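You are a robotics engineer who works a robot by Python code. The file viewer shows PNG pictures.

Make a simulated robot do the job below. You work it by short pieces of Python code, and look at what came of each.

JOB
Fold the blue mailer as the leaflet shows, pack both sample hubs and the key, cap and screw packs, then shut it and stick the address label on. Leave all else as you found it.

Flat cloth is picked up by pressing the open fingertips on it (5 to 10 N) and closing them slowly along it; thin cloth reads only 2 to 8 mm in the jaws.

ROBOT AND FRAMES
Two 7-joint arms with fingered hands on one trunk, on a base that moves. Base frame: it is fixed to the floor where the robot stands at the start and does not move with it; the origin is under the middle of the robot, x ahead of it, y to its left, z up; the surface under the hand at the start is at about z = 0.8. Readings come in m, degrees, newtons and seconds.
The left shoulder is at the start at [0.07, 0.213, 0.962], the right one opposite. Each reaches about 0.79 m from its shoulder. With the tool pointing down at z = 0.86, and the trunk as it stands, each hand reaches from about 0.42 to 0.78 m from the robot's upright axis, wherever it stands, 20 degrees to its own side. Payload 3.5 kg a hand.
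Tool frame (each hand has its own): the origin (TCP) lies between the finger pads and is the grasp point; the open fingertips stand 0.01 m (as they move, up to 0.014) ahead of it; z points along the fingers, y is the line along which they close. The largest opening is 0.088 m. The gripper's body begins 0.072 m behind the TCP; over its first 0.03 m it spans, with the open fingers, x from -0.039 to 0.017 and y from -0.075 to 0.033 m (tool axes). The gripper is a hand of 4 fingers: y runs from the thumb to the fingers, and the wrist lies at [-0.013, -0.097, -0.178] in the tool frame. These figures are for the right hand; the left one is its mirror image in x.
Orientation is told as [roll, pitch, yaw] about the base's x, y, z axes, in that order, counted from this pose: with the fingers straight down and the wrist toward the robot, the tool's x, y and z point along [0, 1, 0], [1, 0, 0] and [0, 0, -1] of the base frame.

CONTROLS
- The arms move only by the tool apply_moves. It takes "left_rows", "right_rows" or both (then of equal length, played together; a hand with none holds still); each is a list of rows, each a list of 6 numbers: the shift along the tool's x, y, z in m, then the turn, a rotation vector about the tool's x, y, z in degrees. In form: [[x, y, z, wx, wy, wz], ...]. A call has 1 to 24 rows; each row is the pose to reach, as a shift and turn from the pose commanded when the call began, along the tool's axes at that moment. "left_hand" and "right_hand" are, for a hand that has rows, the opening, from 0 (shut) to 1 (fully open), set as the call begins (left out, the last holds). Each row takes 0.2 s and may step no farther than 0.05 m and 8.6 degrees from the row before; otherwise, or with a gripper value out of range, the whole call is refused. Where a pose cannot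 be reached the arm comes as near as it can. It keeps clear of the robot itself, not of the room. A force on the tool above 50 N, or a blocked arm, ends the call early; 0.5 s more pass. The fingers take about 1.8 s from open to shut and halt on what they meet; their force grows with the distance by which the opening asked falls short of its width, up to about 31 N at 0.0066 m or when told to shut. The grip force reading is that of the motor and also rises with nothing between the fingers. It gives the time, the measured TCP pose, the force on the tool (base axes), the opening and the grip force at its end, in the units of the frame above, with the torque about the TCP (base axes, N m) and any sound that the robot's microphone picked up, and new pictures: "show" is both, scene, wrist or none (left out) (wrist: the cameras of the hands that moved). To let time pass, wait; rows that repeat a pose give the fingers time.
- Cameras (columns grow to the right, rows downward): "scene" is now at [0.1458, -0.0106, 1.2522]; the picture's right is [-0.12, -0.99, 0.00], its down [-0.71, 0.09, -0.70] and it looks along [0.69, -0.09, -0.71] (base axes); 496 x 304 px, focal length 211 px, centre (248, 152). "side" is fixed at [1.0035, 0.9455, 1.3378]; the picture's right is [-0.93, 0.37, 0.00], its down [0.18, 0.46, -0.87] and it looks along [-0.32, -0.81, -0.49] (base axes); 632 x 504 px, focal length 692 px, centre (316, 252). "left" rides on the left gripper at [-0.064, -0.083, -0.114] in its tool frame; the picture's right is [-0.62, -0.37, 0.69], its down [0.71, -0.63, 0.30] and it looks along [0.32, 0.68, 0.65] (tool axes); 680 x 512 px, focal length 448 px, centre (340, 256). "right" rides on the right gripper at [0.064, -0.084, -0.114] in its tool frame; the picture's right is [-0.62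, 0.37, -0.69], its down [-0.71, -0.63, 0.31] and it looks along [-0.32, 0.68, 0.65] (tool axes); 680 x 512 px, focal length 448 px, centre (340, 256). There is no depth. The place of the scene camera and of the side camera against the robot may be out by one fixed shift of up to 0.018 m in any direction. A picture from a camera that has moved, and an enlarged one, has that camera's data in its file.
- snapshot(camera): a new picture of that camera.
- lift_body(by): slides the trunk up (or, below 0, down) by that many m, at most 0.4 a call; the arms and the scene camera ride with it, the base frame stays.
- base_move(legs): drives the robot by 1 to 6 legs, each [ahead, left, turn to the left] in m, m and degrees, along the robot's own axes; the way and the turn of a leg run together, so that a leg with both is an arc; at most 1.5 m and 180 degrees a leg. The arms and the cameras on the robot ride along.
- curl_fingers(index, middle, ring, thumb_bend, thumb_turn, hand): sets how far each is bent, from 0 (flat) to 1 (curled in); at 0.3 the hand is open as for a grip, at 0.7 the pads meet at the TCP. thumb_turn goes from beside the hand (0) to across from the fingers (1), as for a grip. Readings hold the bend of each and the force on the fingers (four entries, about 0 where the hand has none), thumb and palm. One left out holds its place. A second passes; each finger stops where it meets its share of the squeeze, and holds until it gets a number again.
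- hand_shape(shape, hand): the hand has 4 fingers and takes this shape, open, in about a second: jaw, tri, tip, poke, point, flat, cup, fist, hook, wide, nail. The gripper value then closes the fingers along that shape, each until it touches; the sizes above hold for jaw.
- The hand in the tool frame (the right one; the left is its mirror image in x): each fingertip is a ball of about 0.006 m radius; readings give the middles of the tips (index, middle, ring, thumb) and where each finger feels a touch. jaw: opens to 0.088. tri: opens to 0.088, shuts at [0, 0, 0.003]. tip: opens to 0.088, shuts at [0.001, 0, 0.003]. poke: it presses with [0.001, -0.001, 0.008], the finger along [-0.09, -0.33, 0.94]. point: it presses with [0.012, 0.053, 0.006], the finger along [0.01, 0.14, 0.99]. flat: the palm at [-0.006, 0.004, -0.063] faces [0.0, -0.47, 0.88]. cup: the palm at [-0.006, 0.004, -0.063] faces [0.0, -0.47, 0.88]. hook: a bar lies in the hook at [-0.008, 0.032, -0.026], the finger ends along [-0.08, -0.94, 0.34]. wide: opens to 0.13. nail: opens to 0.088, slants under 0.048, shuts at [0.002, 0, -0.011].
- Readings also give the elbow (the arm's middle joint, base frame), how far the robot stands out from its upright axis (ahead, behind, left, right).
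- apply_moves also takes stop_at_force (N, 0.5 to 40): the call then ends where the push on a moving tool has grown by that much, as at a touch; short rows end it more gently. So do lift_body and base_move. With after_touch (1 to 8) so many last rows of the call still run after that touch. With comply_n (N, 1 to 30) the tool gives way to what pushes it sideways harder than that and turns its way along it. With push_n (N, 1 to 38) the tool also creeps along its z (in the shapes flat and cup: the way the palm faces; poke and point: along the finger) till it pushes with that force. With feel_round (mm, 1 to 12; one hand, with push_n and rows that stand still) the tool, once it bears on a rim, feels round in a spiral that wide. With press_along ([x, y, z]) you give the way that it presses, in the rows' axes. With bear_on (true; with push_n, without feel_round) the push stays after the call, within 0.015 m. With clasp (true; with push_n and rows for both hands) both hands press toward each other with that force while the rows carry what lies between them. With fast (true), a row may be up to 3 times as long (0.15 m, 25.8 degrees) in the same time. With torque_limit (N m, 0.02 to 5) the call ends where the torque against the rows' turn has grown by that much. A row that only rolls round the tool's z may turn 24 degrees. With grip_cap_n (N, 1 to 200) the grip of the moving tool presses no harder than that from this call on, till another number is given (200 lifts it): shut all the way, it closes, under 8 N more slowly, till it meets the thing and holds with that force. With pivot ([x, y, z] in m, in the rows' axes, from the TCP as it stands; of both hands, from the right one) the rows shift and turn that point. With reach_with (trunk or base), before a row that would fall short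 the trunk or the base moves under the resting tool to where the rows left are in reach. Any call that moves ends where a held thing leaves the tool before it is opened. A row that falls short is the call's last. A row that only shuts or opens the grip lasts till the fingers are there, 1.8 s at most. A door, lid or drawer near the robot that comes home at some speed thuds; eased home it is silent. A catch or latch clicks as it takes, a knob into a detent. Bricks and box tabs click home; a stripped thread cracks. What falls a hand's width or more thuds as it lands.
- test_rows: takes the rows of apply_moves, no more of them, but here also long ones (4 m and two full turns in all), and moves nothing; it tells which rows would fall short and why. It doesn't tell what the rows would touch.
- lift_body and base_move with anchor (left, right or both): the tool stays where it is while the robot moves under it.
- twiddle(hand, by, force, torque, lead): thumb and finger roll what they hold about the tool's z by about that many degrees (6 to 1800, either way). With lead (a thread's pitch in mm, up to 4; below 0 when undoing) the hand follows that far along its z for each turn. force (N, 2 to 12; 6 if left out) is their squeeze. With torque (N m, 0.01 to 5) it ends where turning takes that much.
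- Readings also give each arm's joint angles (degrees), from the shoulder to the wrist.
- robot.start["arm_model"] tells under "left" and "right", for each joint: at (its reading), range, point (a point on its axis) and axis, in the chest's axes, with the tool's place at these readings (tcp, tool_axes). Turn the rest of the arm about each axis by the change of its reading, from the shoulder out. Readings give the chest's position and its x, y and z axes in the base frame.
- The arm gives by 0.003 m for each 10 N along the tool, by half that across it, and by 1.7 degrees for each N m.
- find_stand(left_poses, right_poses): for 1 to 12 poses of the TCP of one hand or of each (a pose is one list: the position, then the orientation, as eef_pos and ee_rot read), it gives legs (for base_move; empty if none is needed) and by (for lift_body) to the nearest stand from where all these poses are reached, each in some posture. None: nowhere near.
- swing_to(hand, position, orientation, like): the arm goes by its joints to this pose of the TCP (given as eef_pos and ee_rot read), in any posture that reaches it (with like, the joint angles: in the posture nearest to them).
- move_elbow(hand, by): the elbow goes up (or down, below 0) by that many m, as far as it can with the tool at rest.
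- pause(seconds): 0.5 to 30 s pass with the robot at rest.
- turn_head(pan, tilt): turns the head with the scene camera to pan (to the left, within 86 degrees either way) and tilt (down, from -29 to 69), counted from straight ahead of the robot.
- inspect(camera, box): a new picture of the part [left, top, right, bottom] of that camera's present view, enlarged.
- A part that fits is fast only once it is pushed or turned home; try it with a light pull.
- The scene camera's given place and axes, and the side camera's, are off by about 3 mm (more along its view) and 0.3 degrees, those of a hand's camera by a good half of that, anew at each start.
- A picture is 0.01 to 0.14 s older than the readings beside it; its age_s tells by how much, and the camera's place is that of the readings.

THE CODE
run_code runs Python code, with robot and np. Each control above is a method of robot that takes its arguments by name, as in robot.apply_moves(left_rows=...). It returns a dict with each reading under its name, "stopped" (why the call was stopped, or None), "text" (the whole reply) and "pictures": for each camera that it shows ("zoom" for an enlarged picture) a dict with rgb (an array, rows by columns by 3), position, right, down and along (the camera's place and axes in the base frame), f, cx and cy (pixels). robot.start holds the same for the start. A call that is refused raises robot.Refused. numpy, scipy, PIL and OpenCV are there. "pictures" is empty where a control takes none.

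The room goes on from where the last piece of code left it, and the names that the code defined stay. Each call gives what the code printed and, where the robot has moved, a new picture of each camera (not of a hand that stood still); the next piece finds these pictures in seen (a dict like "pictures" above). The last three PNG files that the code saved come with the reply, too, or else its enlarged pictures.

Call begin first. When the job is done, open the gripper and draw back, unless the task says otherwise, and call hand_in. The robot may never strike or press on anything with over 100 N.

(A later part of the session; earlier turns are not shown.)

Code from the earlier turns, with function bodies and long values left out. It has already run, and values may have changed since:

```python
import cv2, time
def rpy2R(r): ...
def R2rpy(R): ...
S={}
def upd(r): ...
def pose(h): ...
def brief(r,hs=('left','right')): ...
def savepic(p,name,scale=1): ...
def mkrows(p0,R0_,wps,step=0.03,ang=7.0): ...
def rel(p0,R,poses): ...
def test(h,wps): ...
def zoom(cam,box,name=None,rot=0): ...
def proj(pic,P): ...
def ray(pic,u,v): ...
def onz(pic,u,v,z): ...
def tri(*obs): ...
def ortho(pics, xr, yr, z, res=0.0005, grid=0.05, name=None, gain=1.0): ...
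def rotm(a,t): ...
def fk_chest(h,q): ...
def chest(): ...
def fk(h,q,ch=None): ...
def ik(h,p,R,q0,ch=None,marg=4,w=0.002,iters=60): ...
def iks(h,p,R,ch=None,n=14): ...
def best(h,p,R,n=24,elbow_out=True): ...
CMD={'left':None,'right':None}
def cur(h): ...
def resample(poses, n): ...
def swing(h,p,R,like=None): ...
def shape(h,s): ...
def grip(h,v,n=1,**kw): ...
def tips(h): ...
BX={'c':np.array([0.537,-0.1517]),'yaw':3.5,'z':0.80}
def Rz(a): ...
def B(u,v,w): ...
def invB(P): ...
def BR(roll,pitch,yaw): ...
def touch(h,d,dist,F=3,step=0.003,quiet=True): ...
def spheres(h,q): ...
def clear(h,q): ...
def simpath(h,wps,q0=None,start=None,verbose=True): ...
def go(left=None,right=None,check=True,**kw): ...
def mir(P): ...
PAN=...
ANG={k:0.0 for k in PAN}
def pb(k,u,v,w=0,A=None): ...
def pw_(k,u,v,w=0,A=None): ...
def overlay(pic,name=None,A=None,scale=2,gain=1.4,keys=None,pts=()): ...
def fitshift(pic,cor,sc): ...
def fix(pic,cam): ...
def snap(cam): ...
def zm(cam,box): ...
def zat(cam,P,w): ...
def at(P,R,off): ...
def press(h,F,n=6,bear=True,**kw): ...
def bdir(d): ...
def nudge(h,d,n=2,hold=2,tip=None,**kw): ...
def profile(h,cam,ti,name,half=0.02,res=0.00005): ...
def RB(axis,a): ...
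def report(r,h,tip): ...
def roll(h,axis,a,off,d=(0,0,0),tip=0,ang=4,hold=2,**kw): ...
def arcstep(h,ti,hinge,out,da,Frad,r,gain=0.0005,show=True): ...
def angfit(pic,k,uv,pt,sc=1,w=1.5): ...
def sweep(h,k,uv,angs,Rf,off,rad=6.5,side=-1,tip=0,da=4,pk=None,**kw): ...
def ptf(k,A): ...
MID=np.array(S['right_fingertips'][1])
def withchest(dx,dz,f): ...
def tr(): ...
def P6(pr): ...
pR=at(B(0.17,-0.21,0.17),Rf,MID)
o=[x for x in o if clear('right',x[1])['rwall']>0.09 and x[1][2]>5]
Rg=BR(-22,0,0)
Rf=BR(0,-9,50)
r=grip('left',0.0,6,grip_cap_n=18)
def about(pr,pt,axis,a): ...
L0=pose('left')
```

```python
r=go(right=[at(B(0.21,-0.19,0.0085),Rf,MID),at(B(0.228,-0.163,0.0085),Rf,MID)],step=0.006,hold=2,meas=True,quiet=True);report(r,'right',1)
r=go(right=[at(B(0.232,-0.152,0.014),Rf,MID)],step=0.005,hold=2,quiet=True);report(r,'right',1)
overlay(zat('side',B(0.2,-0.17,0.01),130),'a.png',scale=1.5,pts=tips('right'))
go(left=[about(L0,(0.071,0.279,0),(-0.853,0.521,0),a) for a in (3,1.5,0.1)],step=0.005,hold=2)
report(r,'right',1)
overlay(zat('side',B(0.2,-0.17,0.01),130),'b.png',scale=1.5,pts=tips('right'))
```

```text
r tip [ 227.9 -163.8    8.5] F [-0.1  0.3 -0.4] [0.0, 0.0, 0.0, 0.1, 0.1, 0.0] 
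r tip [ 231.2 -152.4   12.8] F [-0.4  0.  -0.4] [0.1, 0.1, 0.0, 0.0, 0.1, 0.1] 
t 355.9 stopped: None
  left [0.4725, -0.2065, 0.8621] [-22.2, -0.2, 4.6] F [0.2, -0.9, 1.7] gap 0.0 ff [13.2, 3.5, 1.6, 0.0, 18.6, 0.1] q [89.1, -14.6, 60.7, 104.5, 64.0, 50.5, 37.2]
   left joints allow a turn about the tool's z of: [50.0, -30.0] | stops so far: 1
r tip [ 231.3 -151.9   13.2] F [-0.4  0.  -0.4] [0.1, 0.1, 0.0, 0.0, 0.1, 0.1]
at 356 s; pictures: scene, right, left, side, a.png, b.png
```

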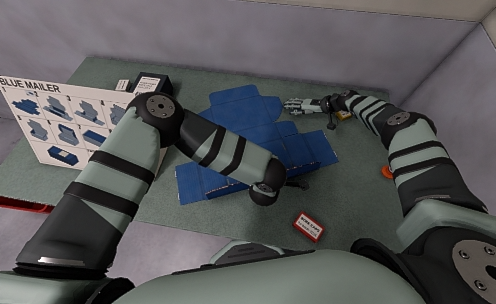

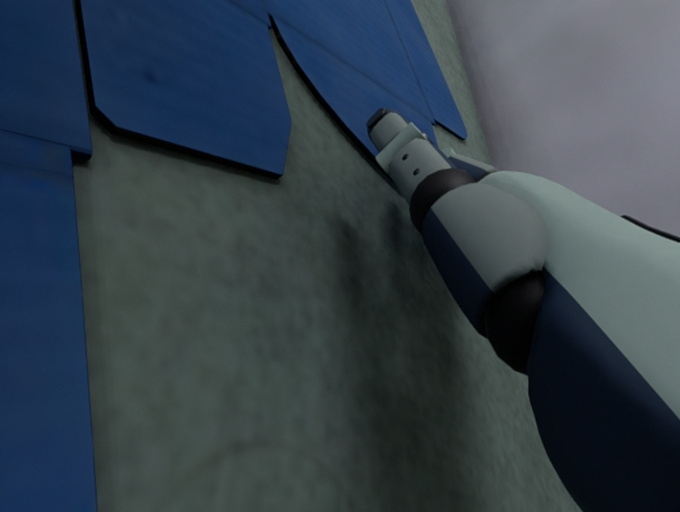

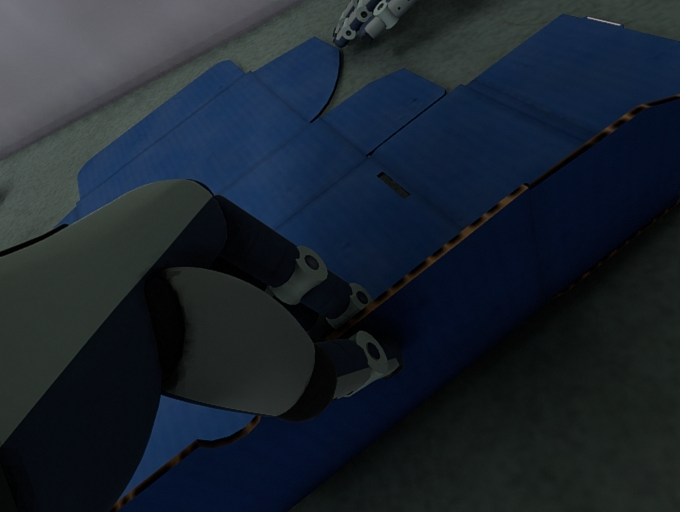

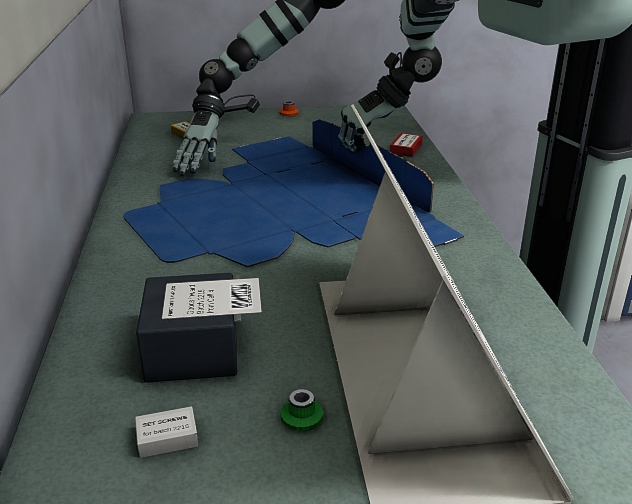

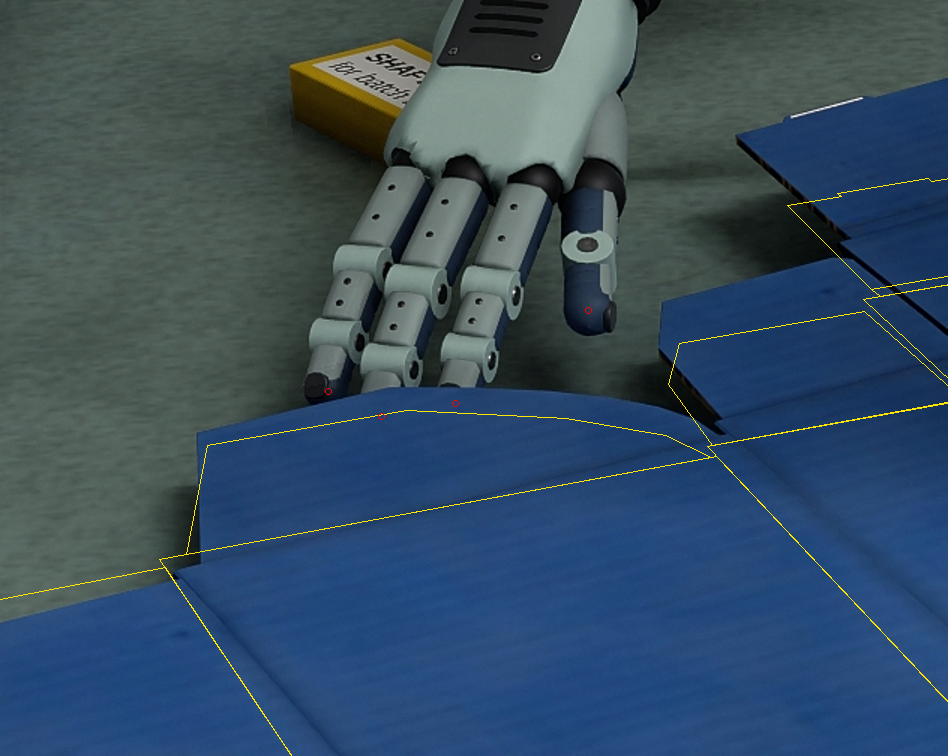

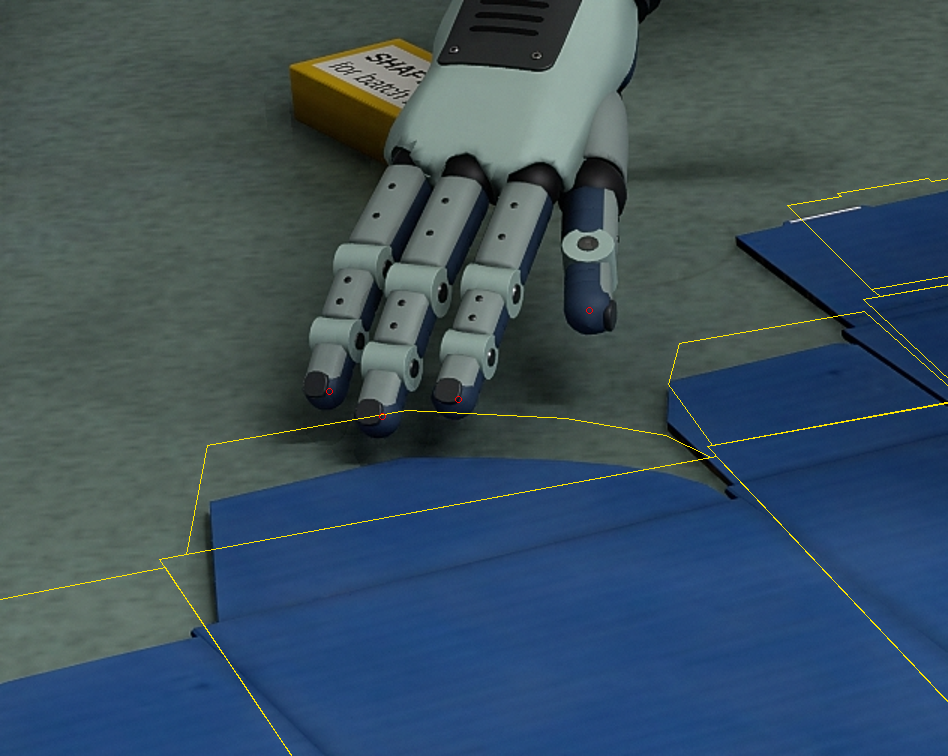

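```python
from scipy.optimize import minimize
def masks(pic):
    im=cv2.GaussianBlur(pic['rgb'],(3,3),0).astype(float)+1;r_,g,b=im[...,0],im[...,1],im[...,2]
    blue=(b>1.45*g)&(g>1.35*r_)&(b>14)
    tab=(g>1.04*r_)&(g>1.02*b)&(g<1.45*r_)&(g>14)&(g<135)
    return blue.astype(np.float32),tab.astype(np.float32)
def sil(pic,A=None):
    H,W=pic['rgb'].shape[:2];m=np.zeros((H,W),np.uint8);AA={**ANG,**(A or {})};Q=Rz(BX['yaw']);o=np.r_[BX['c'],BX['z']+0.0015]
    for k in PAN:
        R,t=ptf(k,AA);P0=np.array(PAN[k][2])/1000
        for w in(0.0015,-0.001):
            P=(np.c_[P0,np.full(len(P0),w)]@R.T+t)@Q.T+o
            if np.any((P-pic['position'])@pic['along']<0.02): continue
            cv2.fillPoly(m,[np.round((proj(pic,P)-0.5)*16).astype(np.int32)],255,lineType=cv2.LINE_AA,shift=4)
    return m.astype(np.float32)/255
def fit(pics,keys=(),posefit=True,verbose=True):
    M=[masks(p) for p in pics];c0=BX['c'].copy();y0=BX['yaw'];a0=[ANG[k] for k in keys]
    def setx(x):
        i=0
        if posefit: BX['c']=c0+x[:2]*0.002;BX['yaw']=y0+x[2]*0.5;i=3
        for j,k in enumerate(keys): ANG[k]=a0[j]+x[i+j]*2
    def f(x):
        setx(x);c=0
        for p,(bl,tb) in zip(pics,M):
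            s=sil(p);c+=float((bl*(1-s)).sum()+(tb*s).sum())
        return c
    n=(3 if posefit else 0)+len(keys);x=np.zeros(n)
    for sc in(4,1.2):
        s=minimize(f,x,method='Nelder-Mead',options=dict(initial_simplex=np.vstack([x,x+sc*np.eye(n)]),xatol=0.08,fatol=3,maxfev=120*n));x=s.x
    setx(x)
    if verbose: print('fit c',BX['c'],'yaw %.2f'%BX['yaw'],{k:round(float(ANG[k]),1) for k in keys},'cost',round(s.fun))
def sview(w=200): return zat('scene',B(0.05,0,0.03),w)
def dview(w=380): return zat('side',B(0.08,0,0.05),w)
r=go(right=[at(B(0.20,-0.22,0.07),Rf,MID)],quiet=True,meas=True)
BX['yaw']=11;BX['c']=np.array([0.536,-0.141])
t=time.time();zs=sview();zd=dview();fit([zs,zd],['F']);print(time.time()-t)
overlay(zs,'a.png',scale=2.2);overlay(zd,'b.png',scale=1.6)
```

```text
fit c [ 0.5374 -0.1458] yaw 11.05 {'F': 95.0} cost 12551
5.546169996261597
at 357 s; pictures: scene, right, side, a.png, b.png
```

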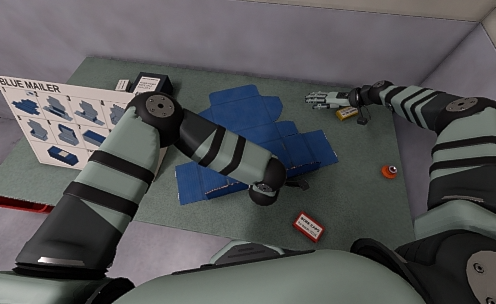

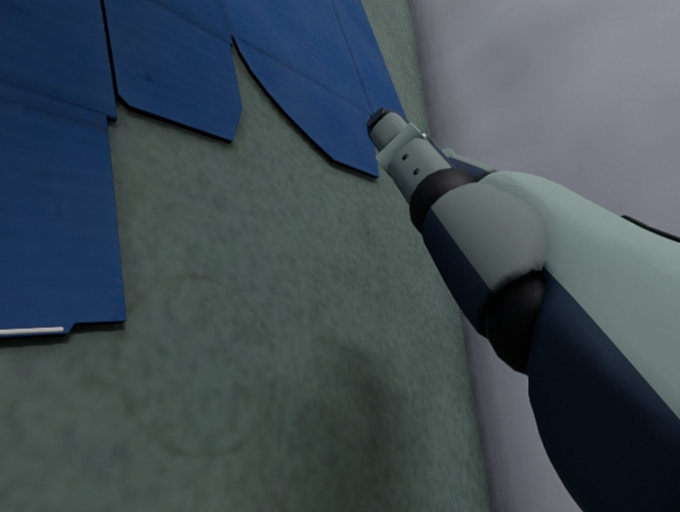

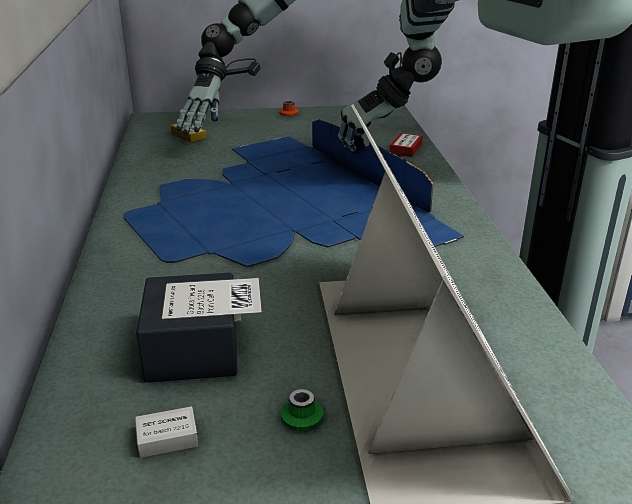

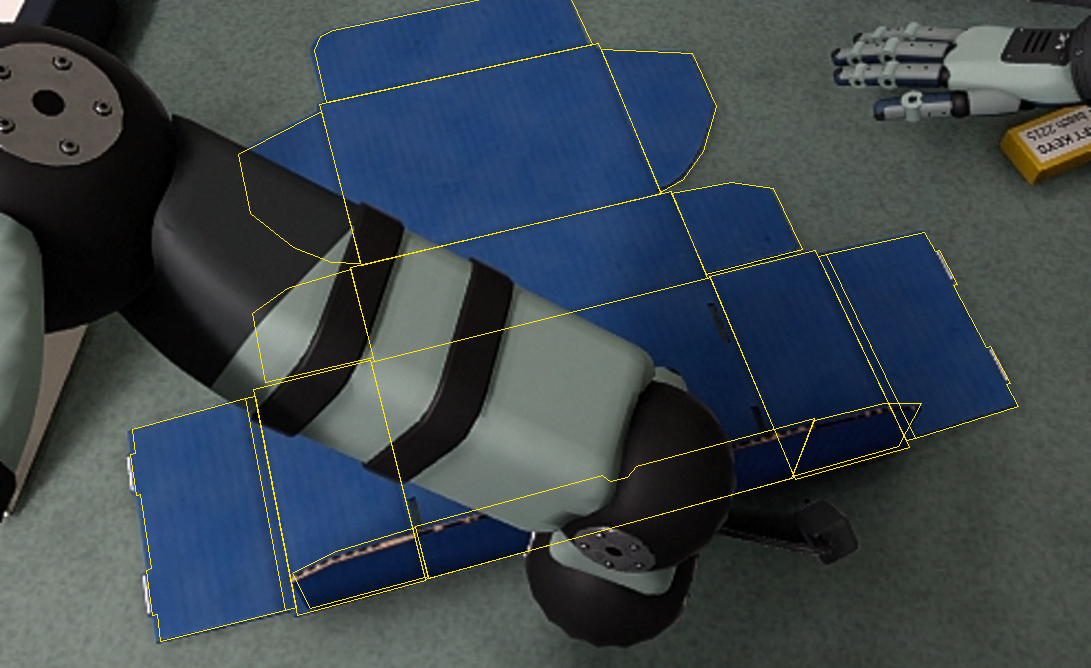

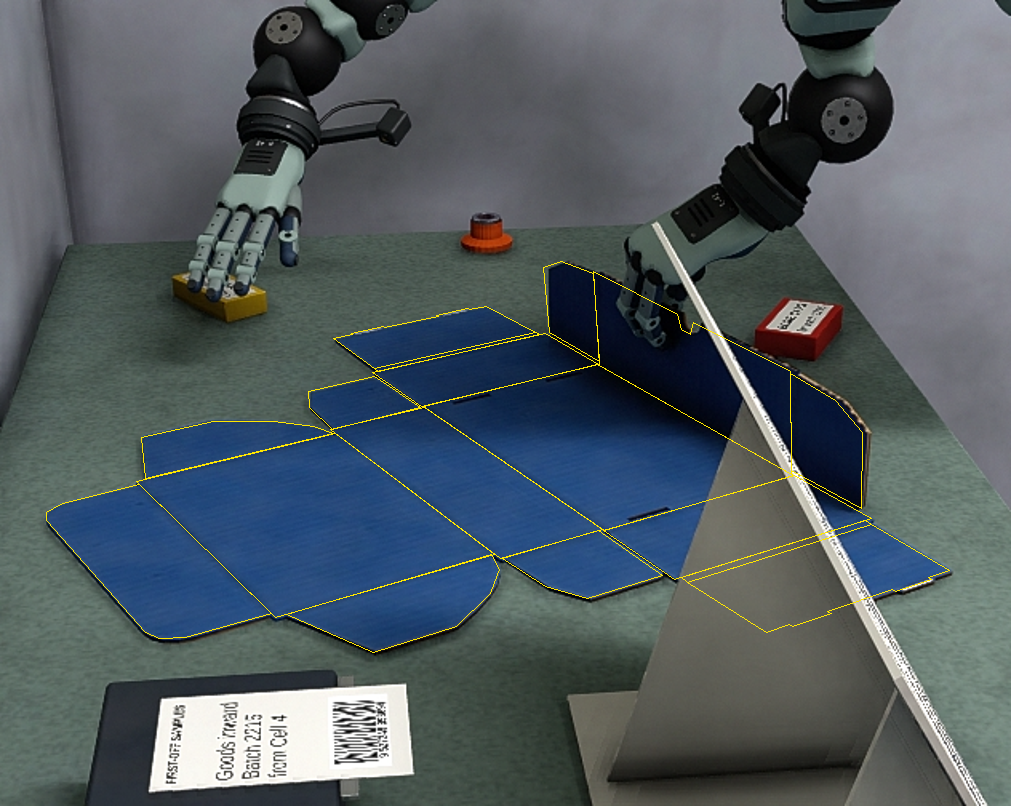

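```python
ANG['F']=92
r=upd(robot.lift_body(by=-0.05,anchor='both'));brief(r);print(S['chest position']);CMD['left']=CMD['right']=None
shape('right','nail');grip('right',0.45,3);r=upd(robot.curl_fingers(index=0.92,hand='right'));TH=np.array(S['right_fingertips'][3]);print(TH)
L0=pose('left');g=invB(L0[0])
L1=about(L0,(0.071,0.279,0),(-0.853,0.521,0),1.0)
L2=about(L1,g,(0,0,1),-8)
go(left=[L1,L2],step=0.004,ang=1.5,hold=2)
BX['yaw']=4;BX['c']=np.array([0.546,-0.151])
zs=sview();zd=dview();fit([zs,zd])
overlay(zs,'a.png',scale=2.2)
```

```text
t 358.8 stopped: None
  left [0.4739, -0.2068, 0.8624] [-22.2, -0.2, 4.6] F [1.7, -0.2, -0.3] gap 0.0 ff [12.3, 3.7, 2.4, 0.0, 18.5, 0.1] q [95.6, -13.7, 67.7, 110.1, 72.4, 45.0, 43.6]
  right [0.7042, -0.4181, 0.8425] [0.2, -9.0, 54.7] F [0.2, -0.2, -0.3] gap 0.0002 ff [0.1, 0.0, 0.0, 0.1, 0.0, 0.0] q [95.7, 51.0, 39.1, 60.6, -2.8, -40.9, -94.8]
   stops so far: 1
[0.1028, -0.0921, 1.1692]
[ 0.0002 -0.0258 -0.0113]
t 365.0 stopped: None
  left [0.4727, -0.2066, 0.8692] [-22.9, 0.4, -3.5] F [-0.6, 0.4, 0.1] gap 0.0 ff [13.2, 3.3, 1.8, 0.0, 18.2, 0.1] q [97.0, -7.0, 67.1, 113.4, 59.5, 44.9, 27.0]
   left joints allow a turn about the tool's z of: [180.0, -60.0] | stops so far: 1
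fit c [ 0.5404 -0.1511] yaw 6.57 {} cost 13890
at 365 s; pictures: scene, right, left, side, a.png
```

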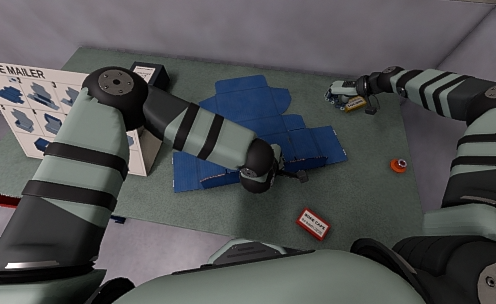

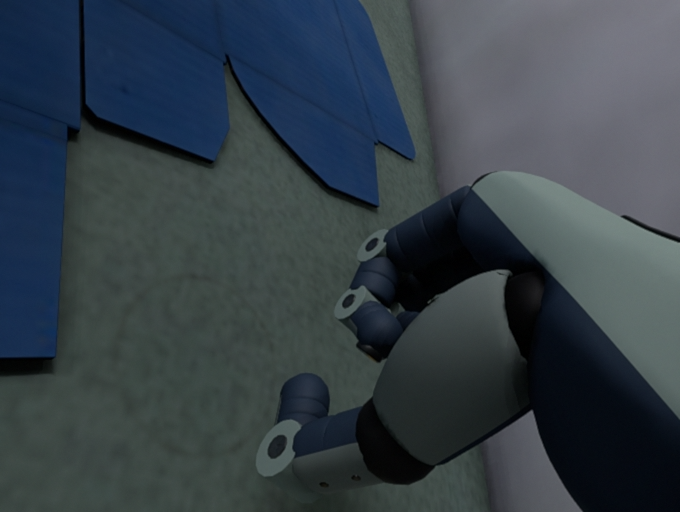

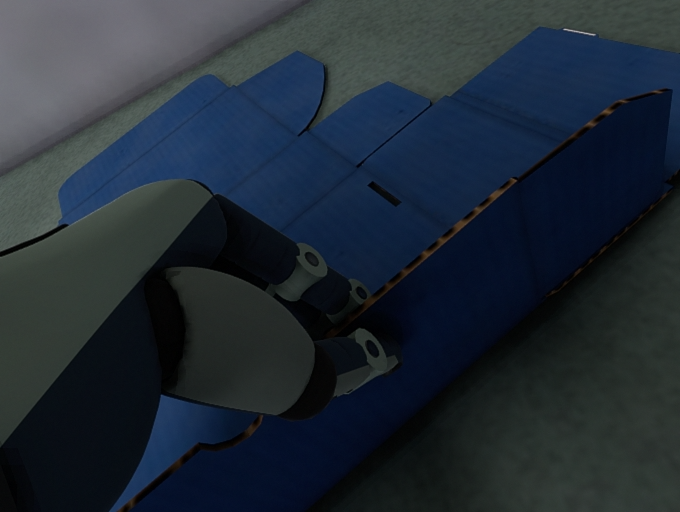

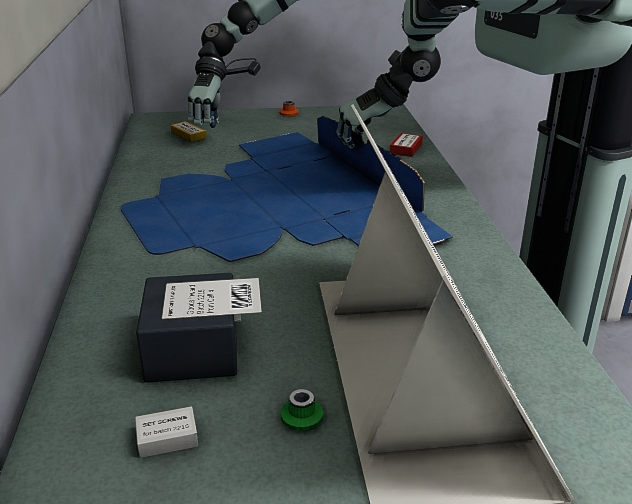

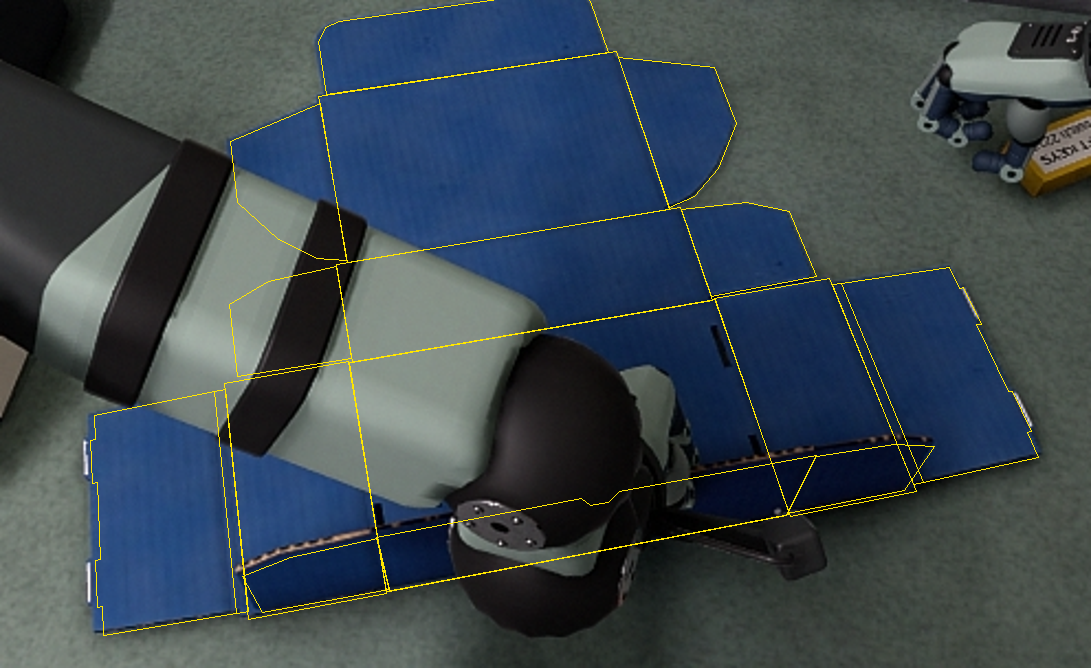

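```python
L3=about(L2,invB(L2[0]),(0,0,1),-4.5)
L4=about(L3,(0.071,0.279,0),(-0.853,0.521,0),-1.0)
go(left=[L3,L4],step=0.004,ang=1.5,hold=2,quiet=True)
fit([sview(),dview()])
L0=L4
Rt=BR(0,-14,45)
print(test('right',[at(B(0.195,-0.19,0.0085),Rt,TH),at(B(0.218,-0.163,0.0085),Rt,TH)]))
go(left=[about(L0,(0.071,0.279,0),(-0.853,0.521,0),a) for a in (2,3.5,5)],step=0.005,hold=2,quiet=True)
r=go(right=[at(B(0.19,-0.215,0.05),Rt,TH),at(B(0.198,-0.195,0.0095),Rt,TH)],hold=2,meas=True,quiet=True);report(r,'right',3)
overlay(zat('side',B(0.2,-0.17,0.01),130),'a.png',scale=1.5,pts=tips('right'))
```

```text
fit c [ 0.5454 -0.1557] yaw 2.35 {} cost 12060
every row is in reach
right fingertips at the last pose, as now bent (base frame): [[0.773, -0.302, 0.835], [0.787, -0.304, 0.841], [0.794, -0.316, 0.846], [0.771, -0.31, 0.808]]
r tip [ 200.6 -192.9   10.5] F [-0.2 -0.  -0.3] [0.1, 0.0, 0.0, 0.1, 0.1, 0.0]
at 370 s; pictures: scene, right, left, side, a.png
```

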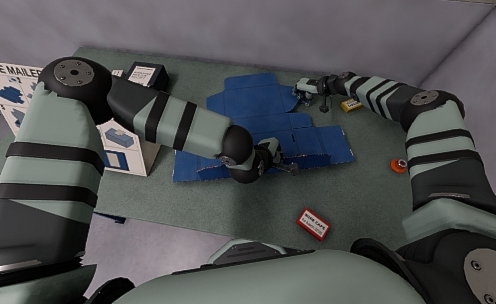

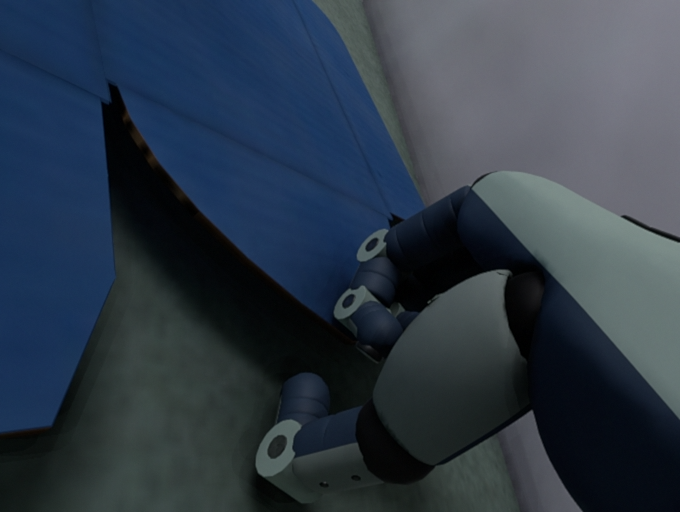

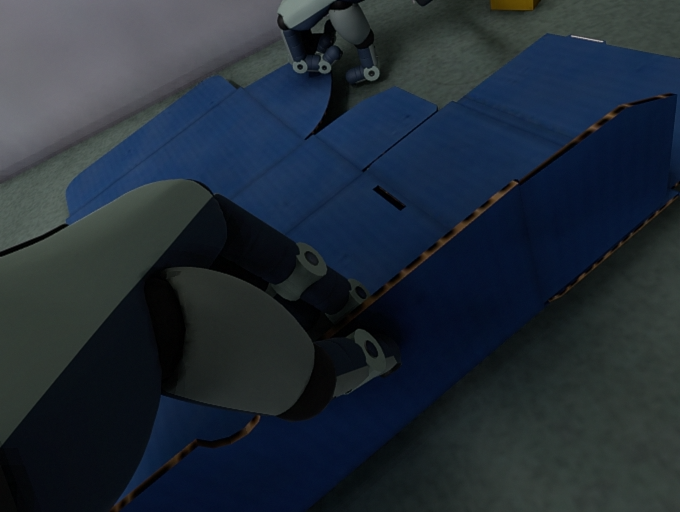

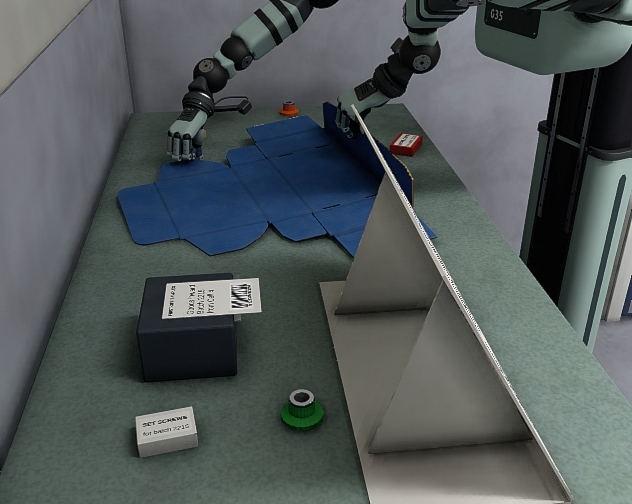

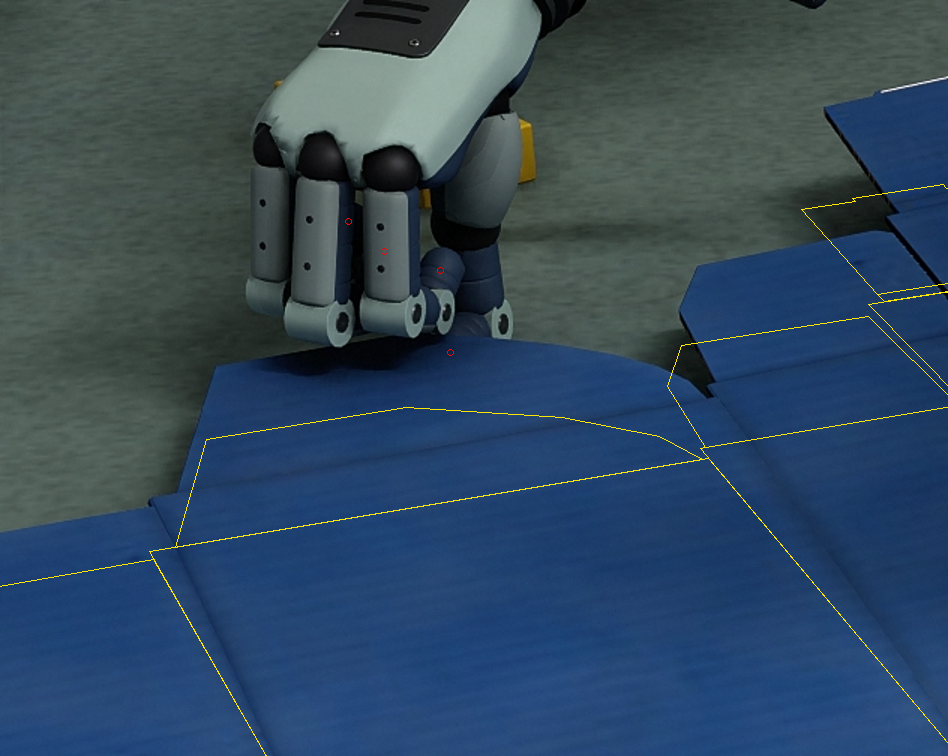

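```python
r=go(right=[at(B(0.214,-0.163,0.0085),Rt,TH)],step=0.005,hold=2,meas=True,quiet=True);report(r,'right',3)
savepic(snap('right'),'c.png')
go(left=[about(L0,(0.071,0.279,0),(-0.853,0.521,0),a) for a in (3,1.5,0.1)],step=0.004,hold=2)
overlay(zat('side',B(0.2,-0.17,0.01),130),'b.png',scale=1.5,pts=tips('right'))
```

```text
r tip [ 211.6 -165.     7.2] F [-0.3 -0.5  0.1] [0.0, 0.0, 0.1, 0.0, 0.1, 0.1] 
t 374.6 stopped: None
  left [0.4729, -0.2062, 0.8638] [-22.3, 0.0, -8.0] F [-0.3, 0.0, -0.4] gap 0.0 ff [14.4, 4.2, 0.8, 0.0, 19.6, 0.1] q [97.6, -5.6, 64.8, 113.4, 52.5, 44.4, 18.2]
   left joints allow a turn about the tool's z of: [170.0, -60.0] | stops so far: 1
at 375 s; pictures: scene, right, left, side, c.png, b.png
```

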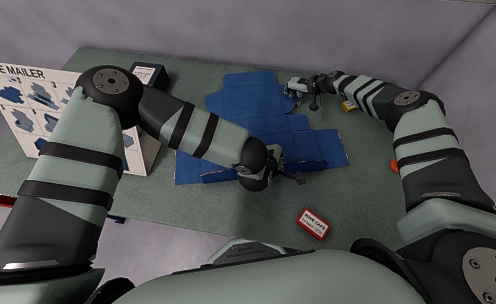

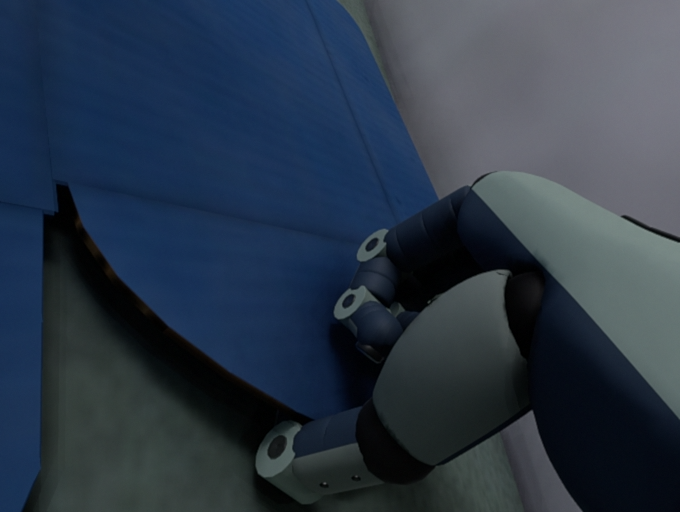

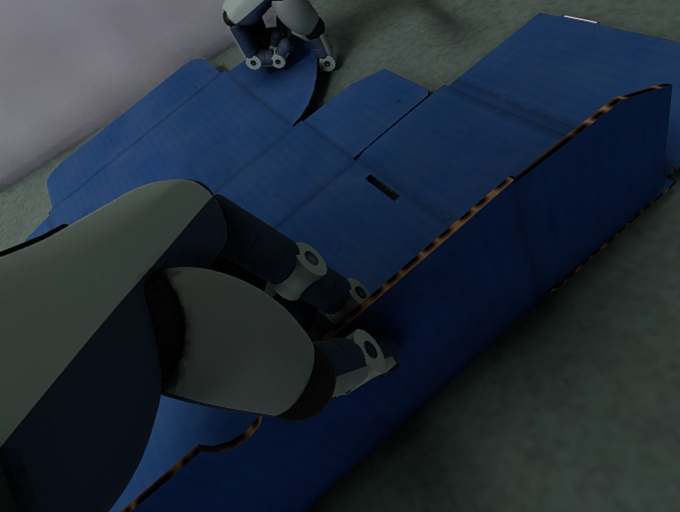

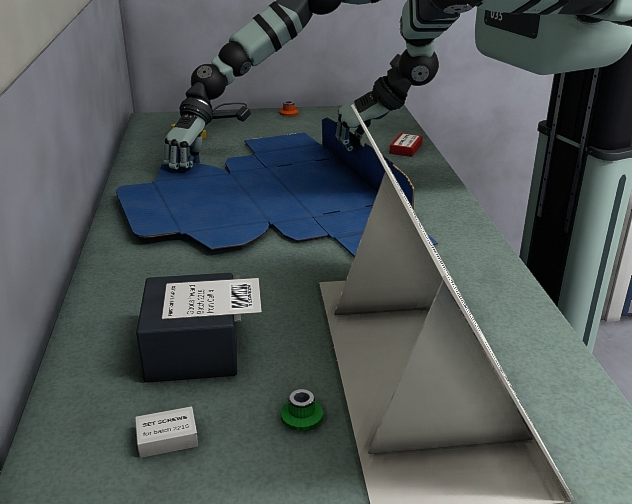

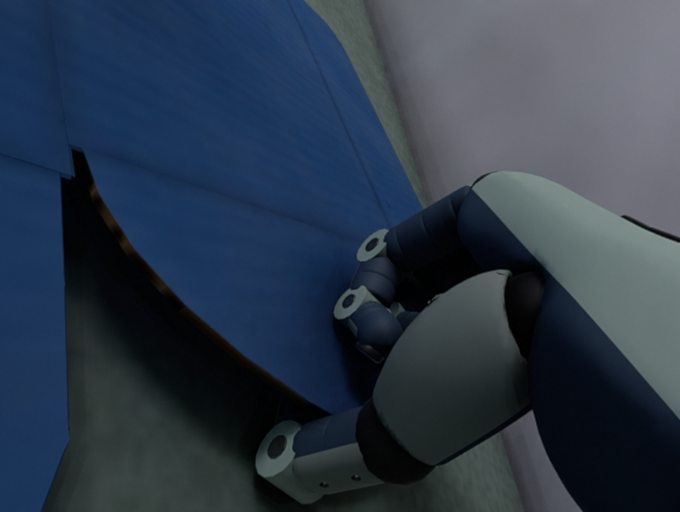

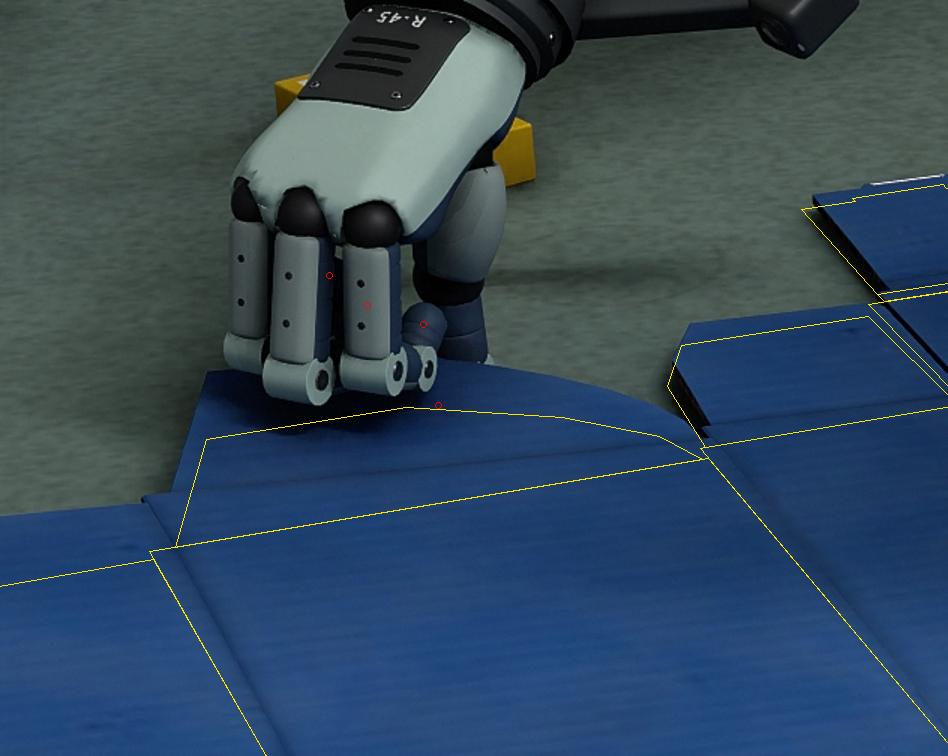

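```python
grip('left',0.45,5,grip_cap_n=200)
p,R=pose('left');RL=BR(0,0,-85)
go(left=[(p+[0,0,0.05],R),(B(-0.03,0.0,0.135),BR(0,0,-40)),(B(0.0,0.01,0.11),RL)],meas=True,quiet=True)
go(left=[(B(0.0,0.01,0.024),RL)],left_hand=0.9,quiet=True)
touch('left',[0,0,-1],0.02,F=2.5,step=0.002)
press('left',16,n=8)
ANG['K']=5
fit([sview(),dview()],['K','DR'])
overlay(zat('side',B(0.2,-0.1,0.01),230),'b.png',scale=1.5,pts=tips('right'))
print(invB(tips('right')))
```

```text
t 385.5 stopped: None
  left [0.5466, -0.1471, 0.8126] [0.2, -1.1, -82.8] F [-1.9, 2.9, 16.7] gap 0.0787 ff [0.0, 15.3, 0.0, 0.0, 1.1, 0.0] q [93.3, 8.7, 54.4, 88.7, 16.7, -6.4, -92.4]
   left joints allow a turn about the tool's z of: [80.0, -100.0] | stops so far: 1
fit c [ 0.5461 -0.1551] yaw 1.79 {'K': 3.5, 'DR': 4.0} cost 3168
[[ 0.215  -0.1549  0.0342]
 [ 0.2292 -0.1572  0.041 ]
 [ 0.2356 -0.1697  0.0462]
 [ 0.2113 -0.1631  0.0075]]
at 386 s; pictures: scene, left, side, b.png
```

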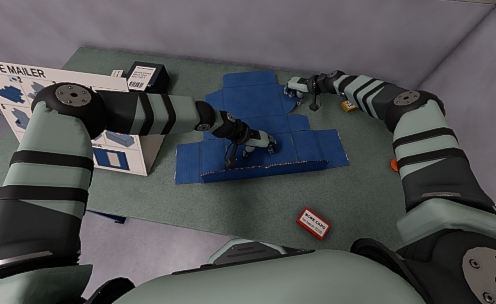

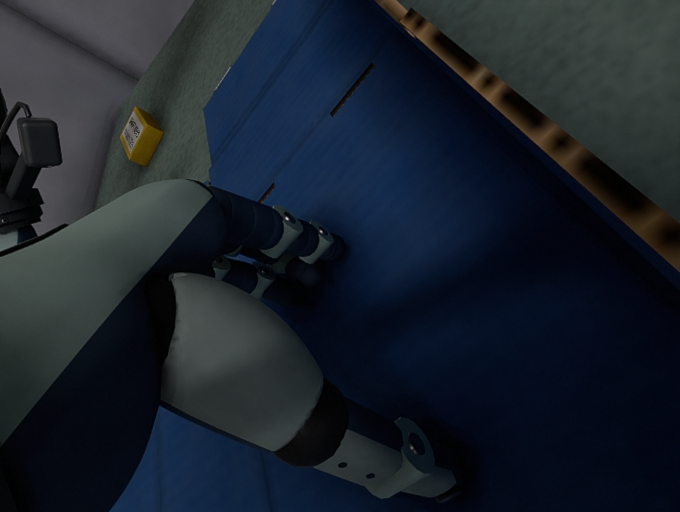

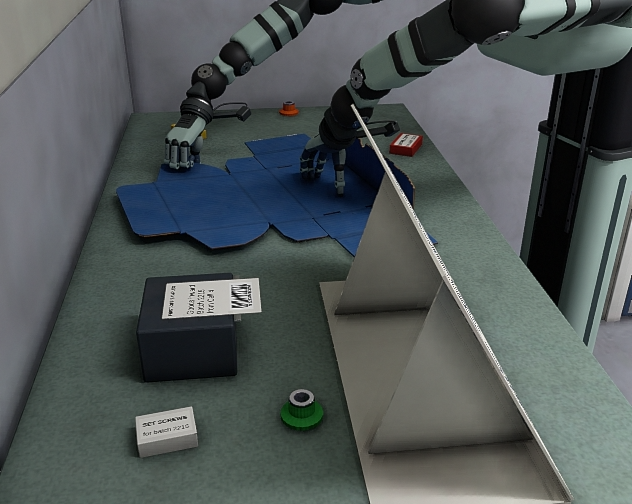

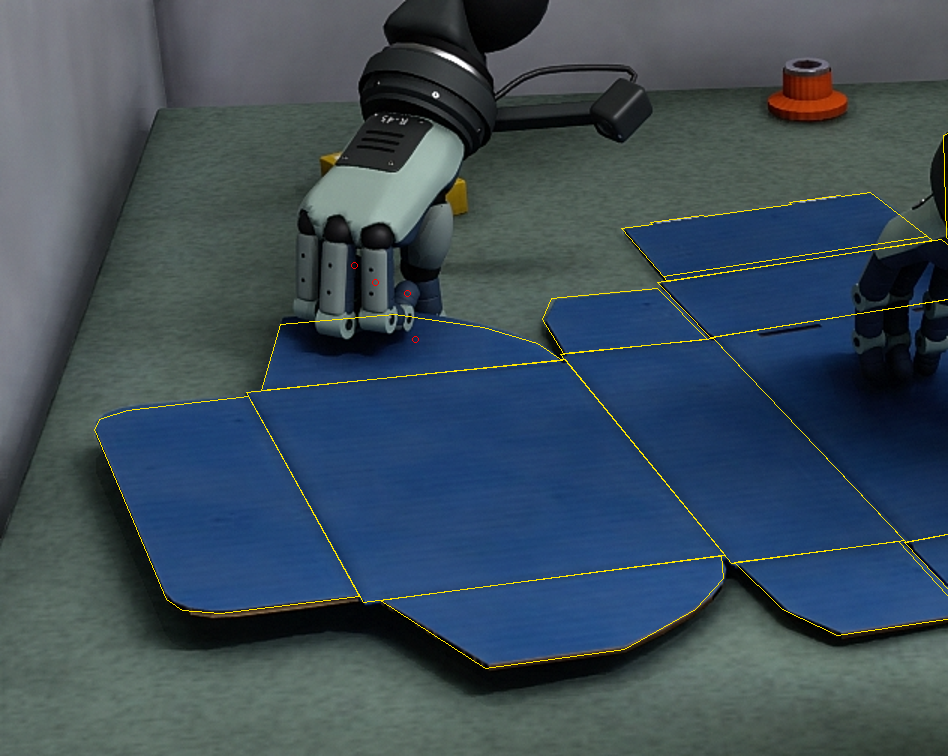

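```python
def kpose(a):
    e=min(a,20)/20
    P=pw_('DR',213,-165,-8,{'K':a,'lid':6*e,'DR':12*e})
    return at(P,RB([0,1,0],-(a+6*e)*0.85)@BR(0,-14,45+a*0.2),TH)
CMD['right']=None
simpath('right',[kpose(a) for a in range(6,52,4)])
for a0,a1 in((5,12),(14,24),(26,36),(38,50)):
    r=go(right=[kpose(a) for a in np.linspace(a0,a1,4)],step=0.01,hold=2,quiet=True);report(r,'right',3)
    if r['stopped']:break
ANG.update(K=50,lid=6,DR=12)
fit([sview(),dview()],['K','lid'])
overlay(dview(),'b.png',scale=1.5,pts=tips('right'))
```

```text
right sim err 0.000 jointmargin 41 {'rwall': 0.133, 'bwall': 0.143, 'leaf': 0.449, 'table': 0.054} [  89.   56.   43.   89.  -43.   -5. -128.]
r tip [ 207.4 -168.1   32.9] F [ 1.   0.1 -1.3] [0.0, 0.1, 0.0, 0.0, 1.4, 0.0] 
r tip [ 193.4 -167.7   65. ] F [ 1.3 -0.1 -1.5] [0.0, 0.1, 0.0, 0.1, 1.9, 0.0] 
r tip [ 180.5 -168.3   90.9] F [ 1.  -0.3 -1.5] [0.0, 0.0, 0.0, 0.0, 1.9, 0.0] 
r tip [ 156.3 -168.5  111.7] F [ 0.1 -0.1 -0. ] [0.0, 0.0, 0.0, 0.0, 0.1, 0.0] 
fit c [ 0.5468 -0.1551] yaw 1.65 {'K': 3.1, 'lid': -3.2} cost 3095
at 393 s; pictures: scene, right, side, b.png
```

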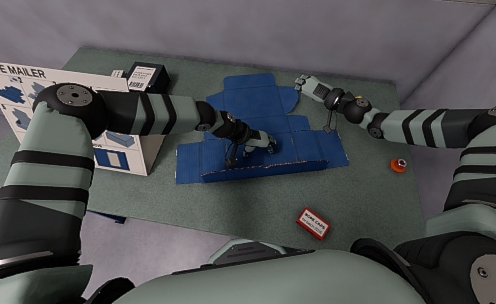

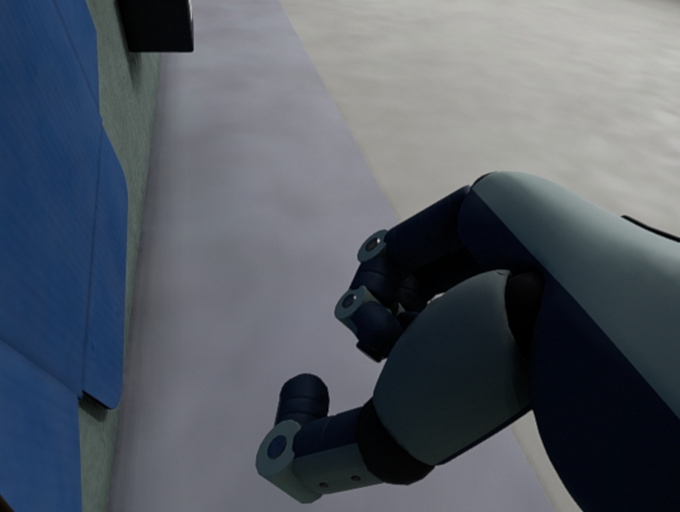

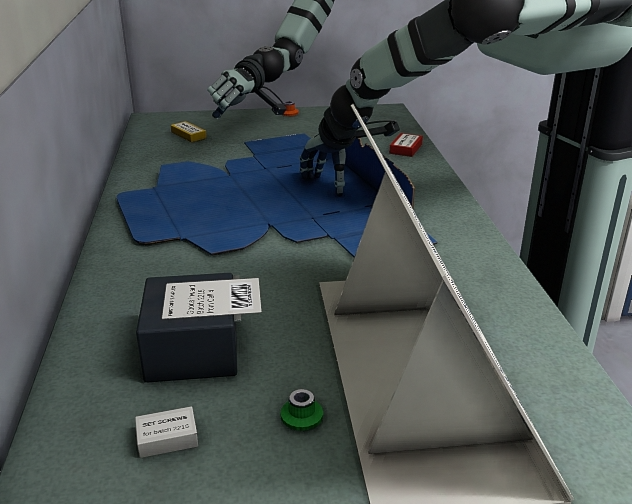

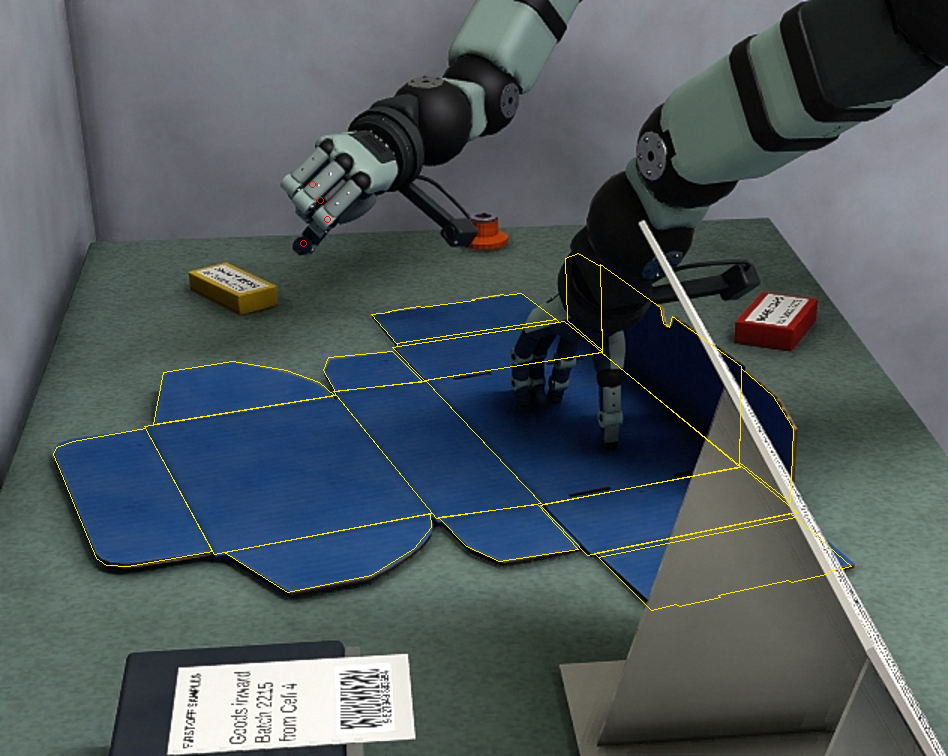

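```python
ANG.update(K=3,lid=-2,DR=15)
r=go(right=[at(B(0.19,-0.235,0.06),BR(0,-25,60),TH)],meas=True,quiet=True)
pr=snap('right')
fit([sview(),dview(),pr],['K','lid','DR'],posefit=False)
overlay(pr,'a.png',scale=1.5);overlay(zat('side',B(0.2,-0.1,0.01),200),'b.png',scale=1.5)
print(pb('DR',218,-177),pb('DR',272,-177),pb('lid',300,-110),pb('K',153,-118))
```

```text
fit c [ 0.5468 -0.1551] yaw 1.65 {'K': 1.9, 'lid': -0.5, 'DR': 11.9} cost 27493
[ 0.2177 -0.1759  0.0193] [ 0.2716 -0.1759  0.0206] [ 0.3    -0.11    0.0074] [ 0.153 -0.118  0.004]
at 395 s; pictures: scene, right, side, a.png, b.png
```

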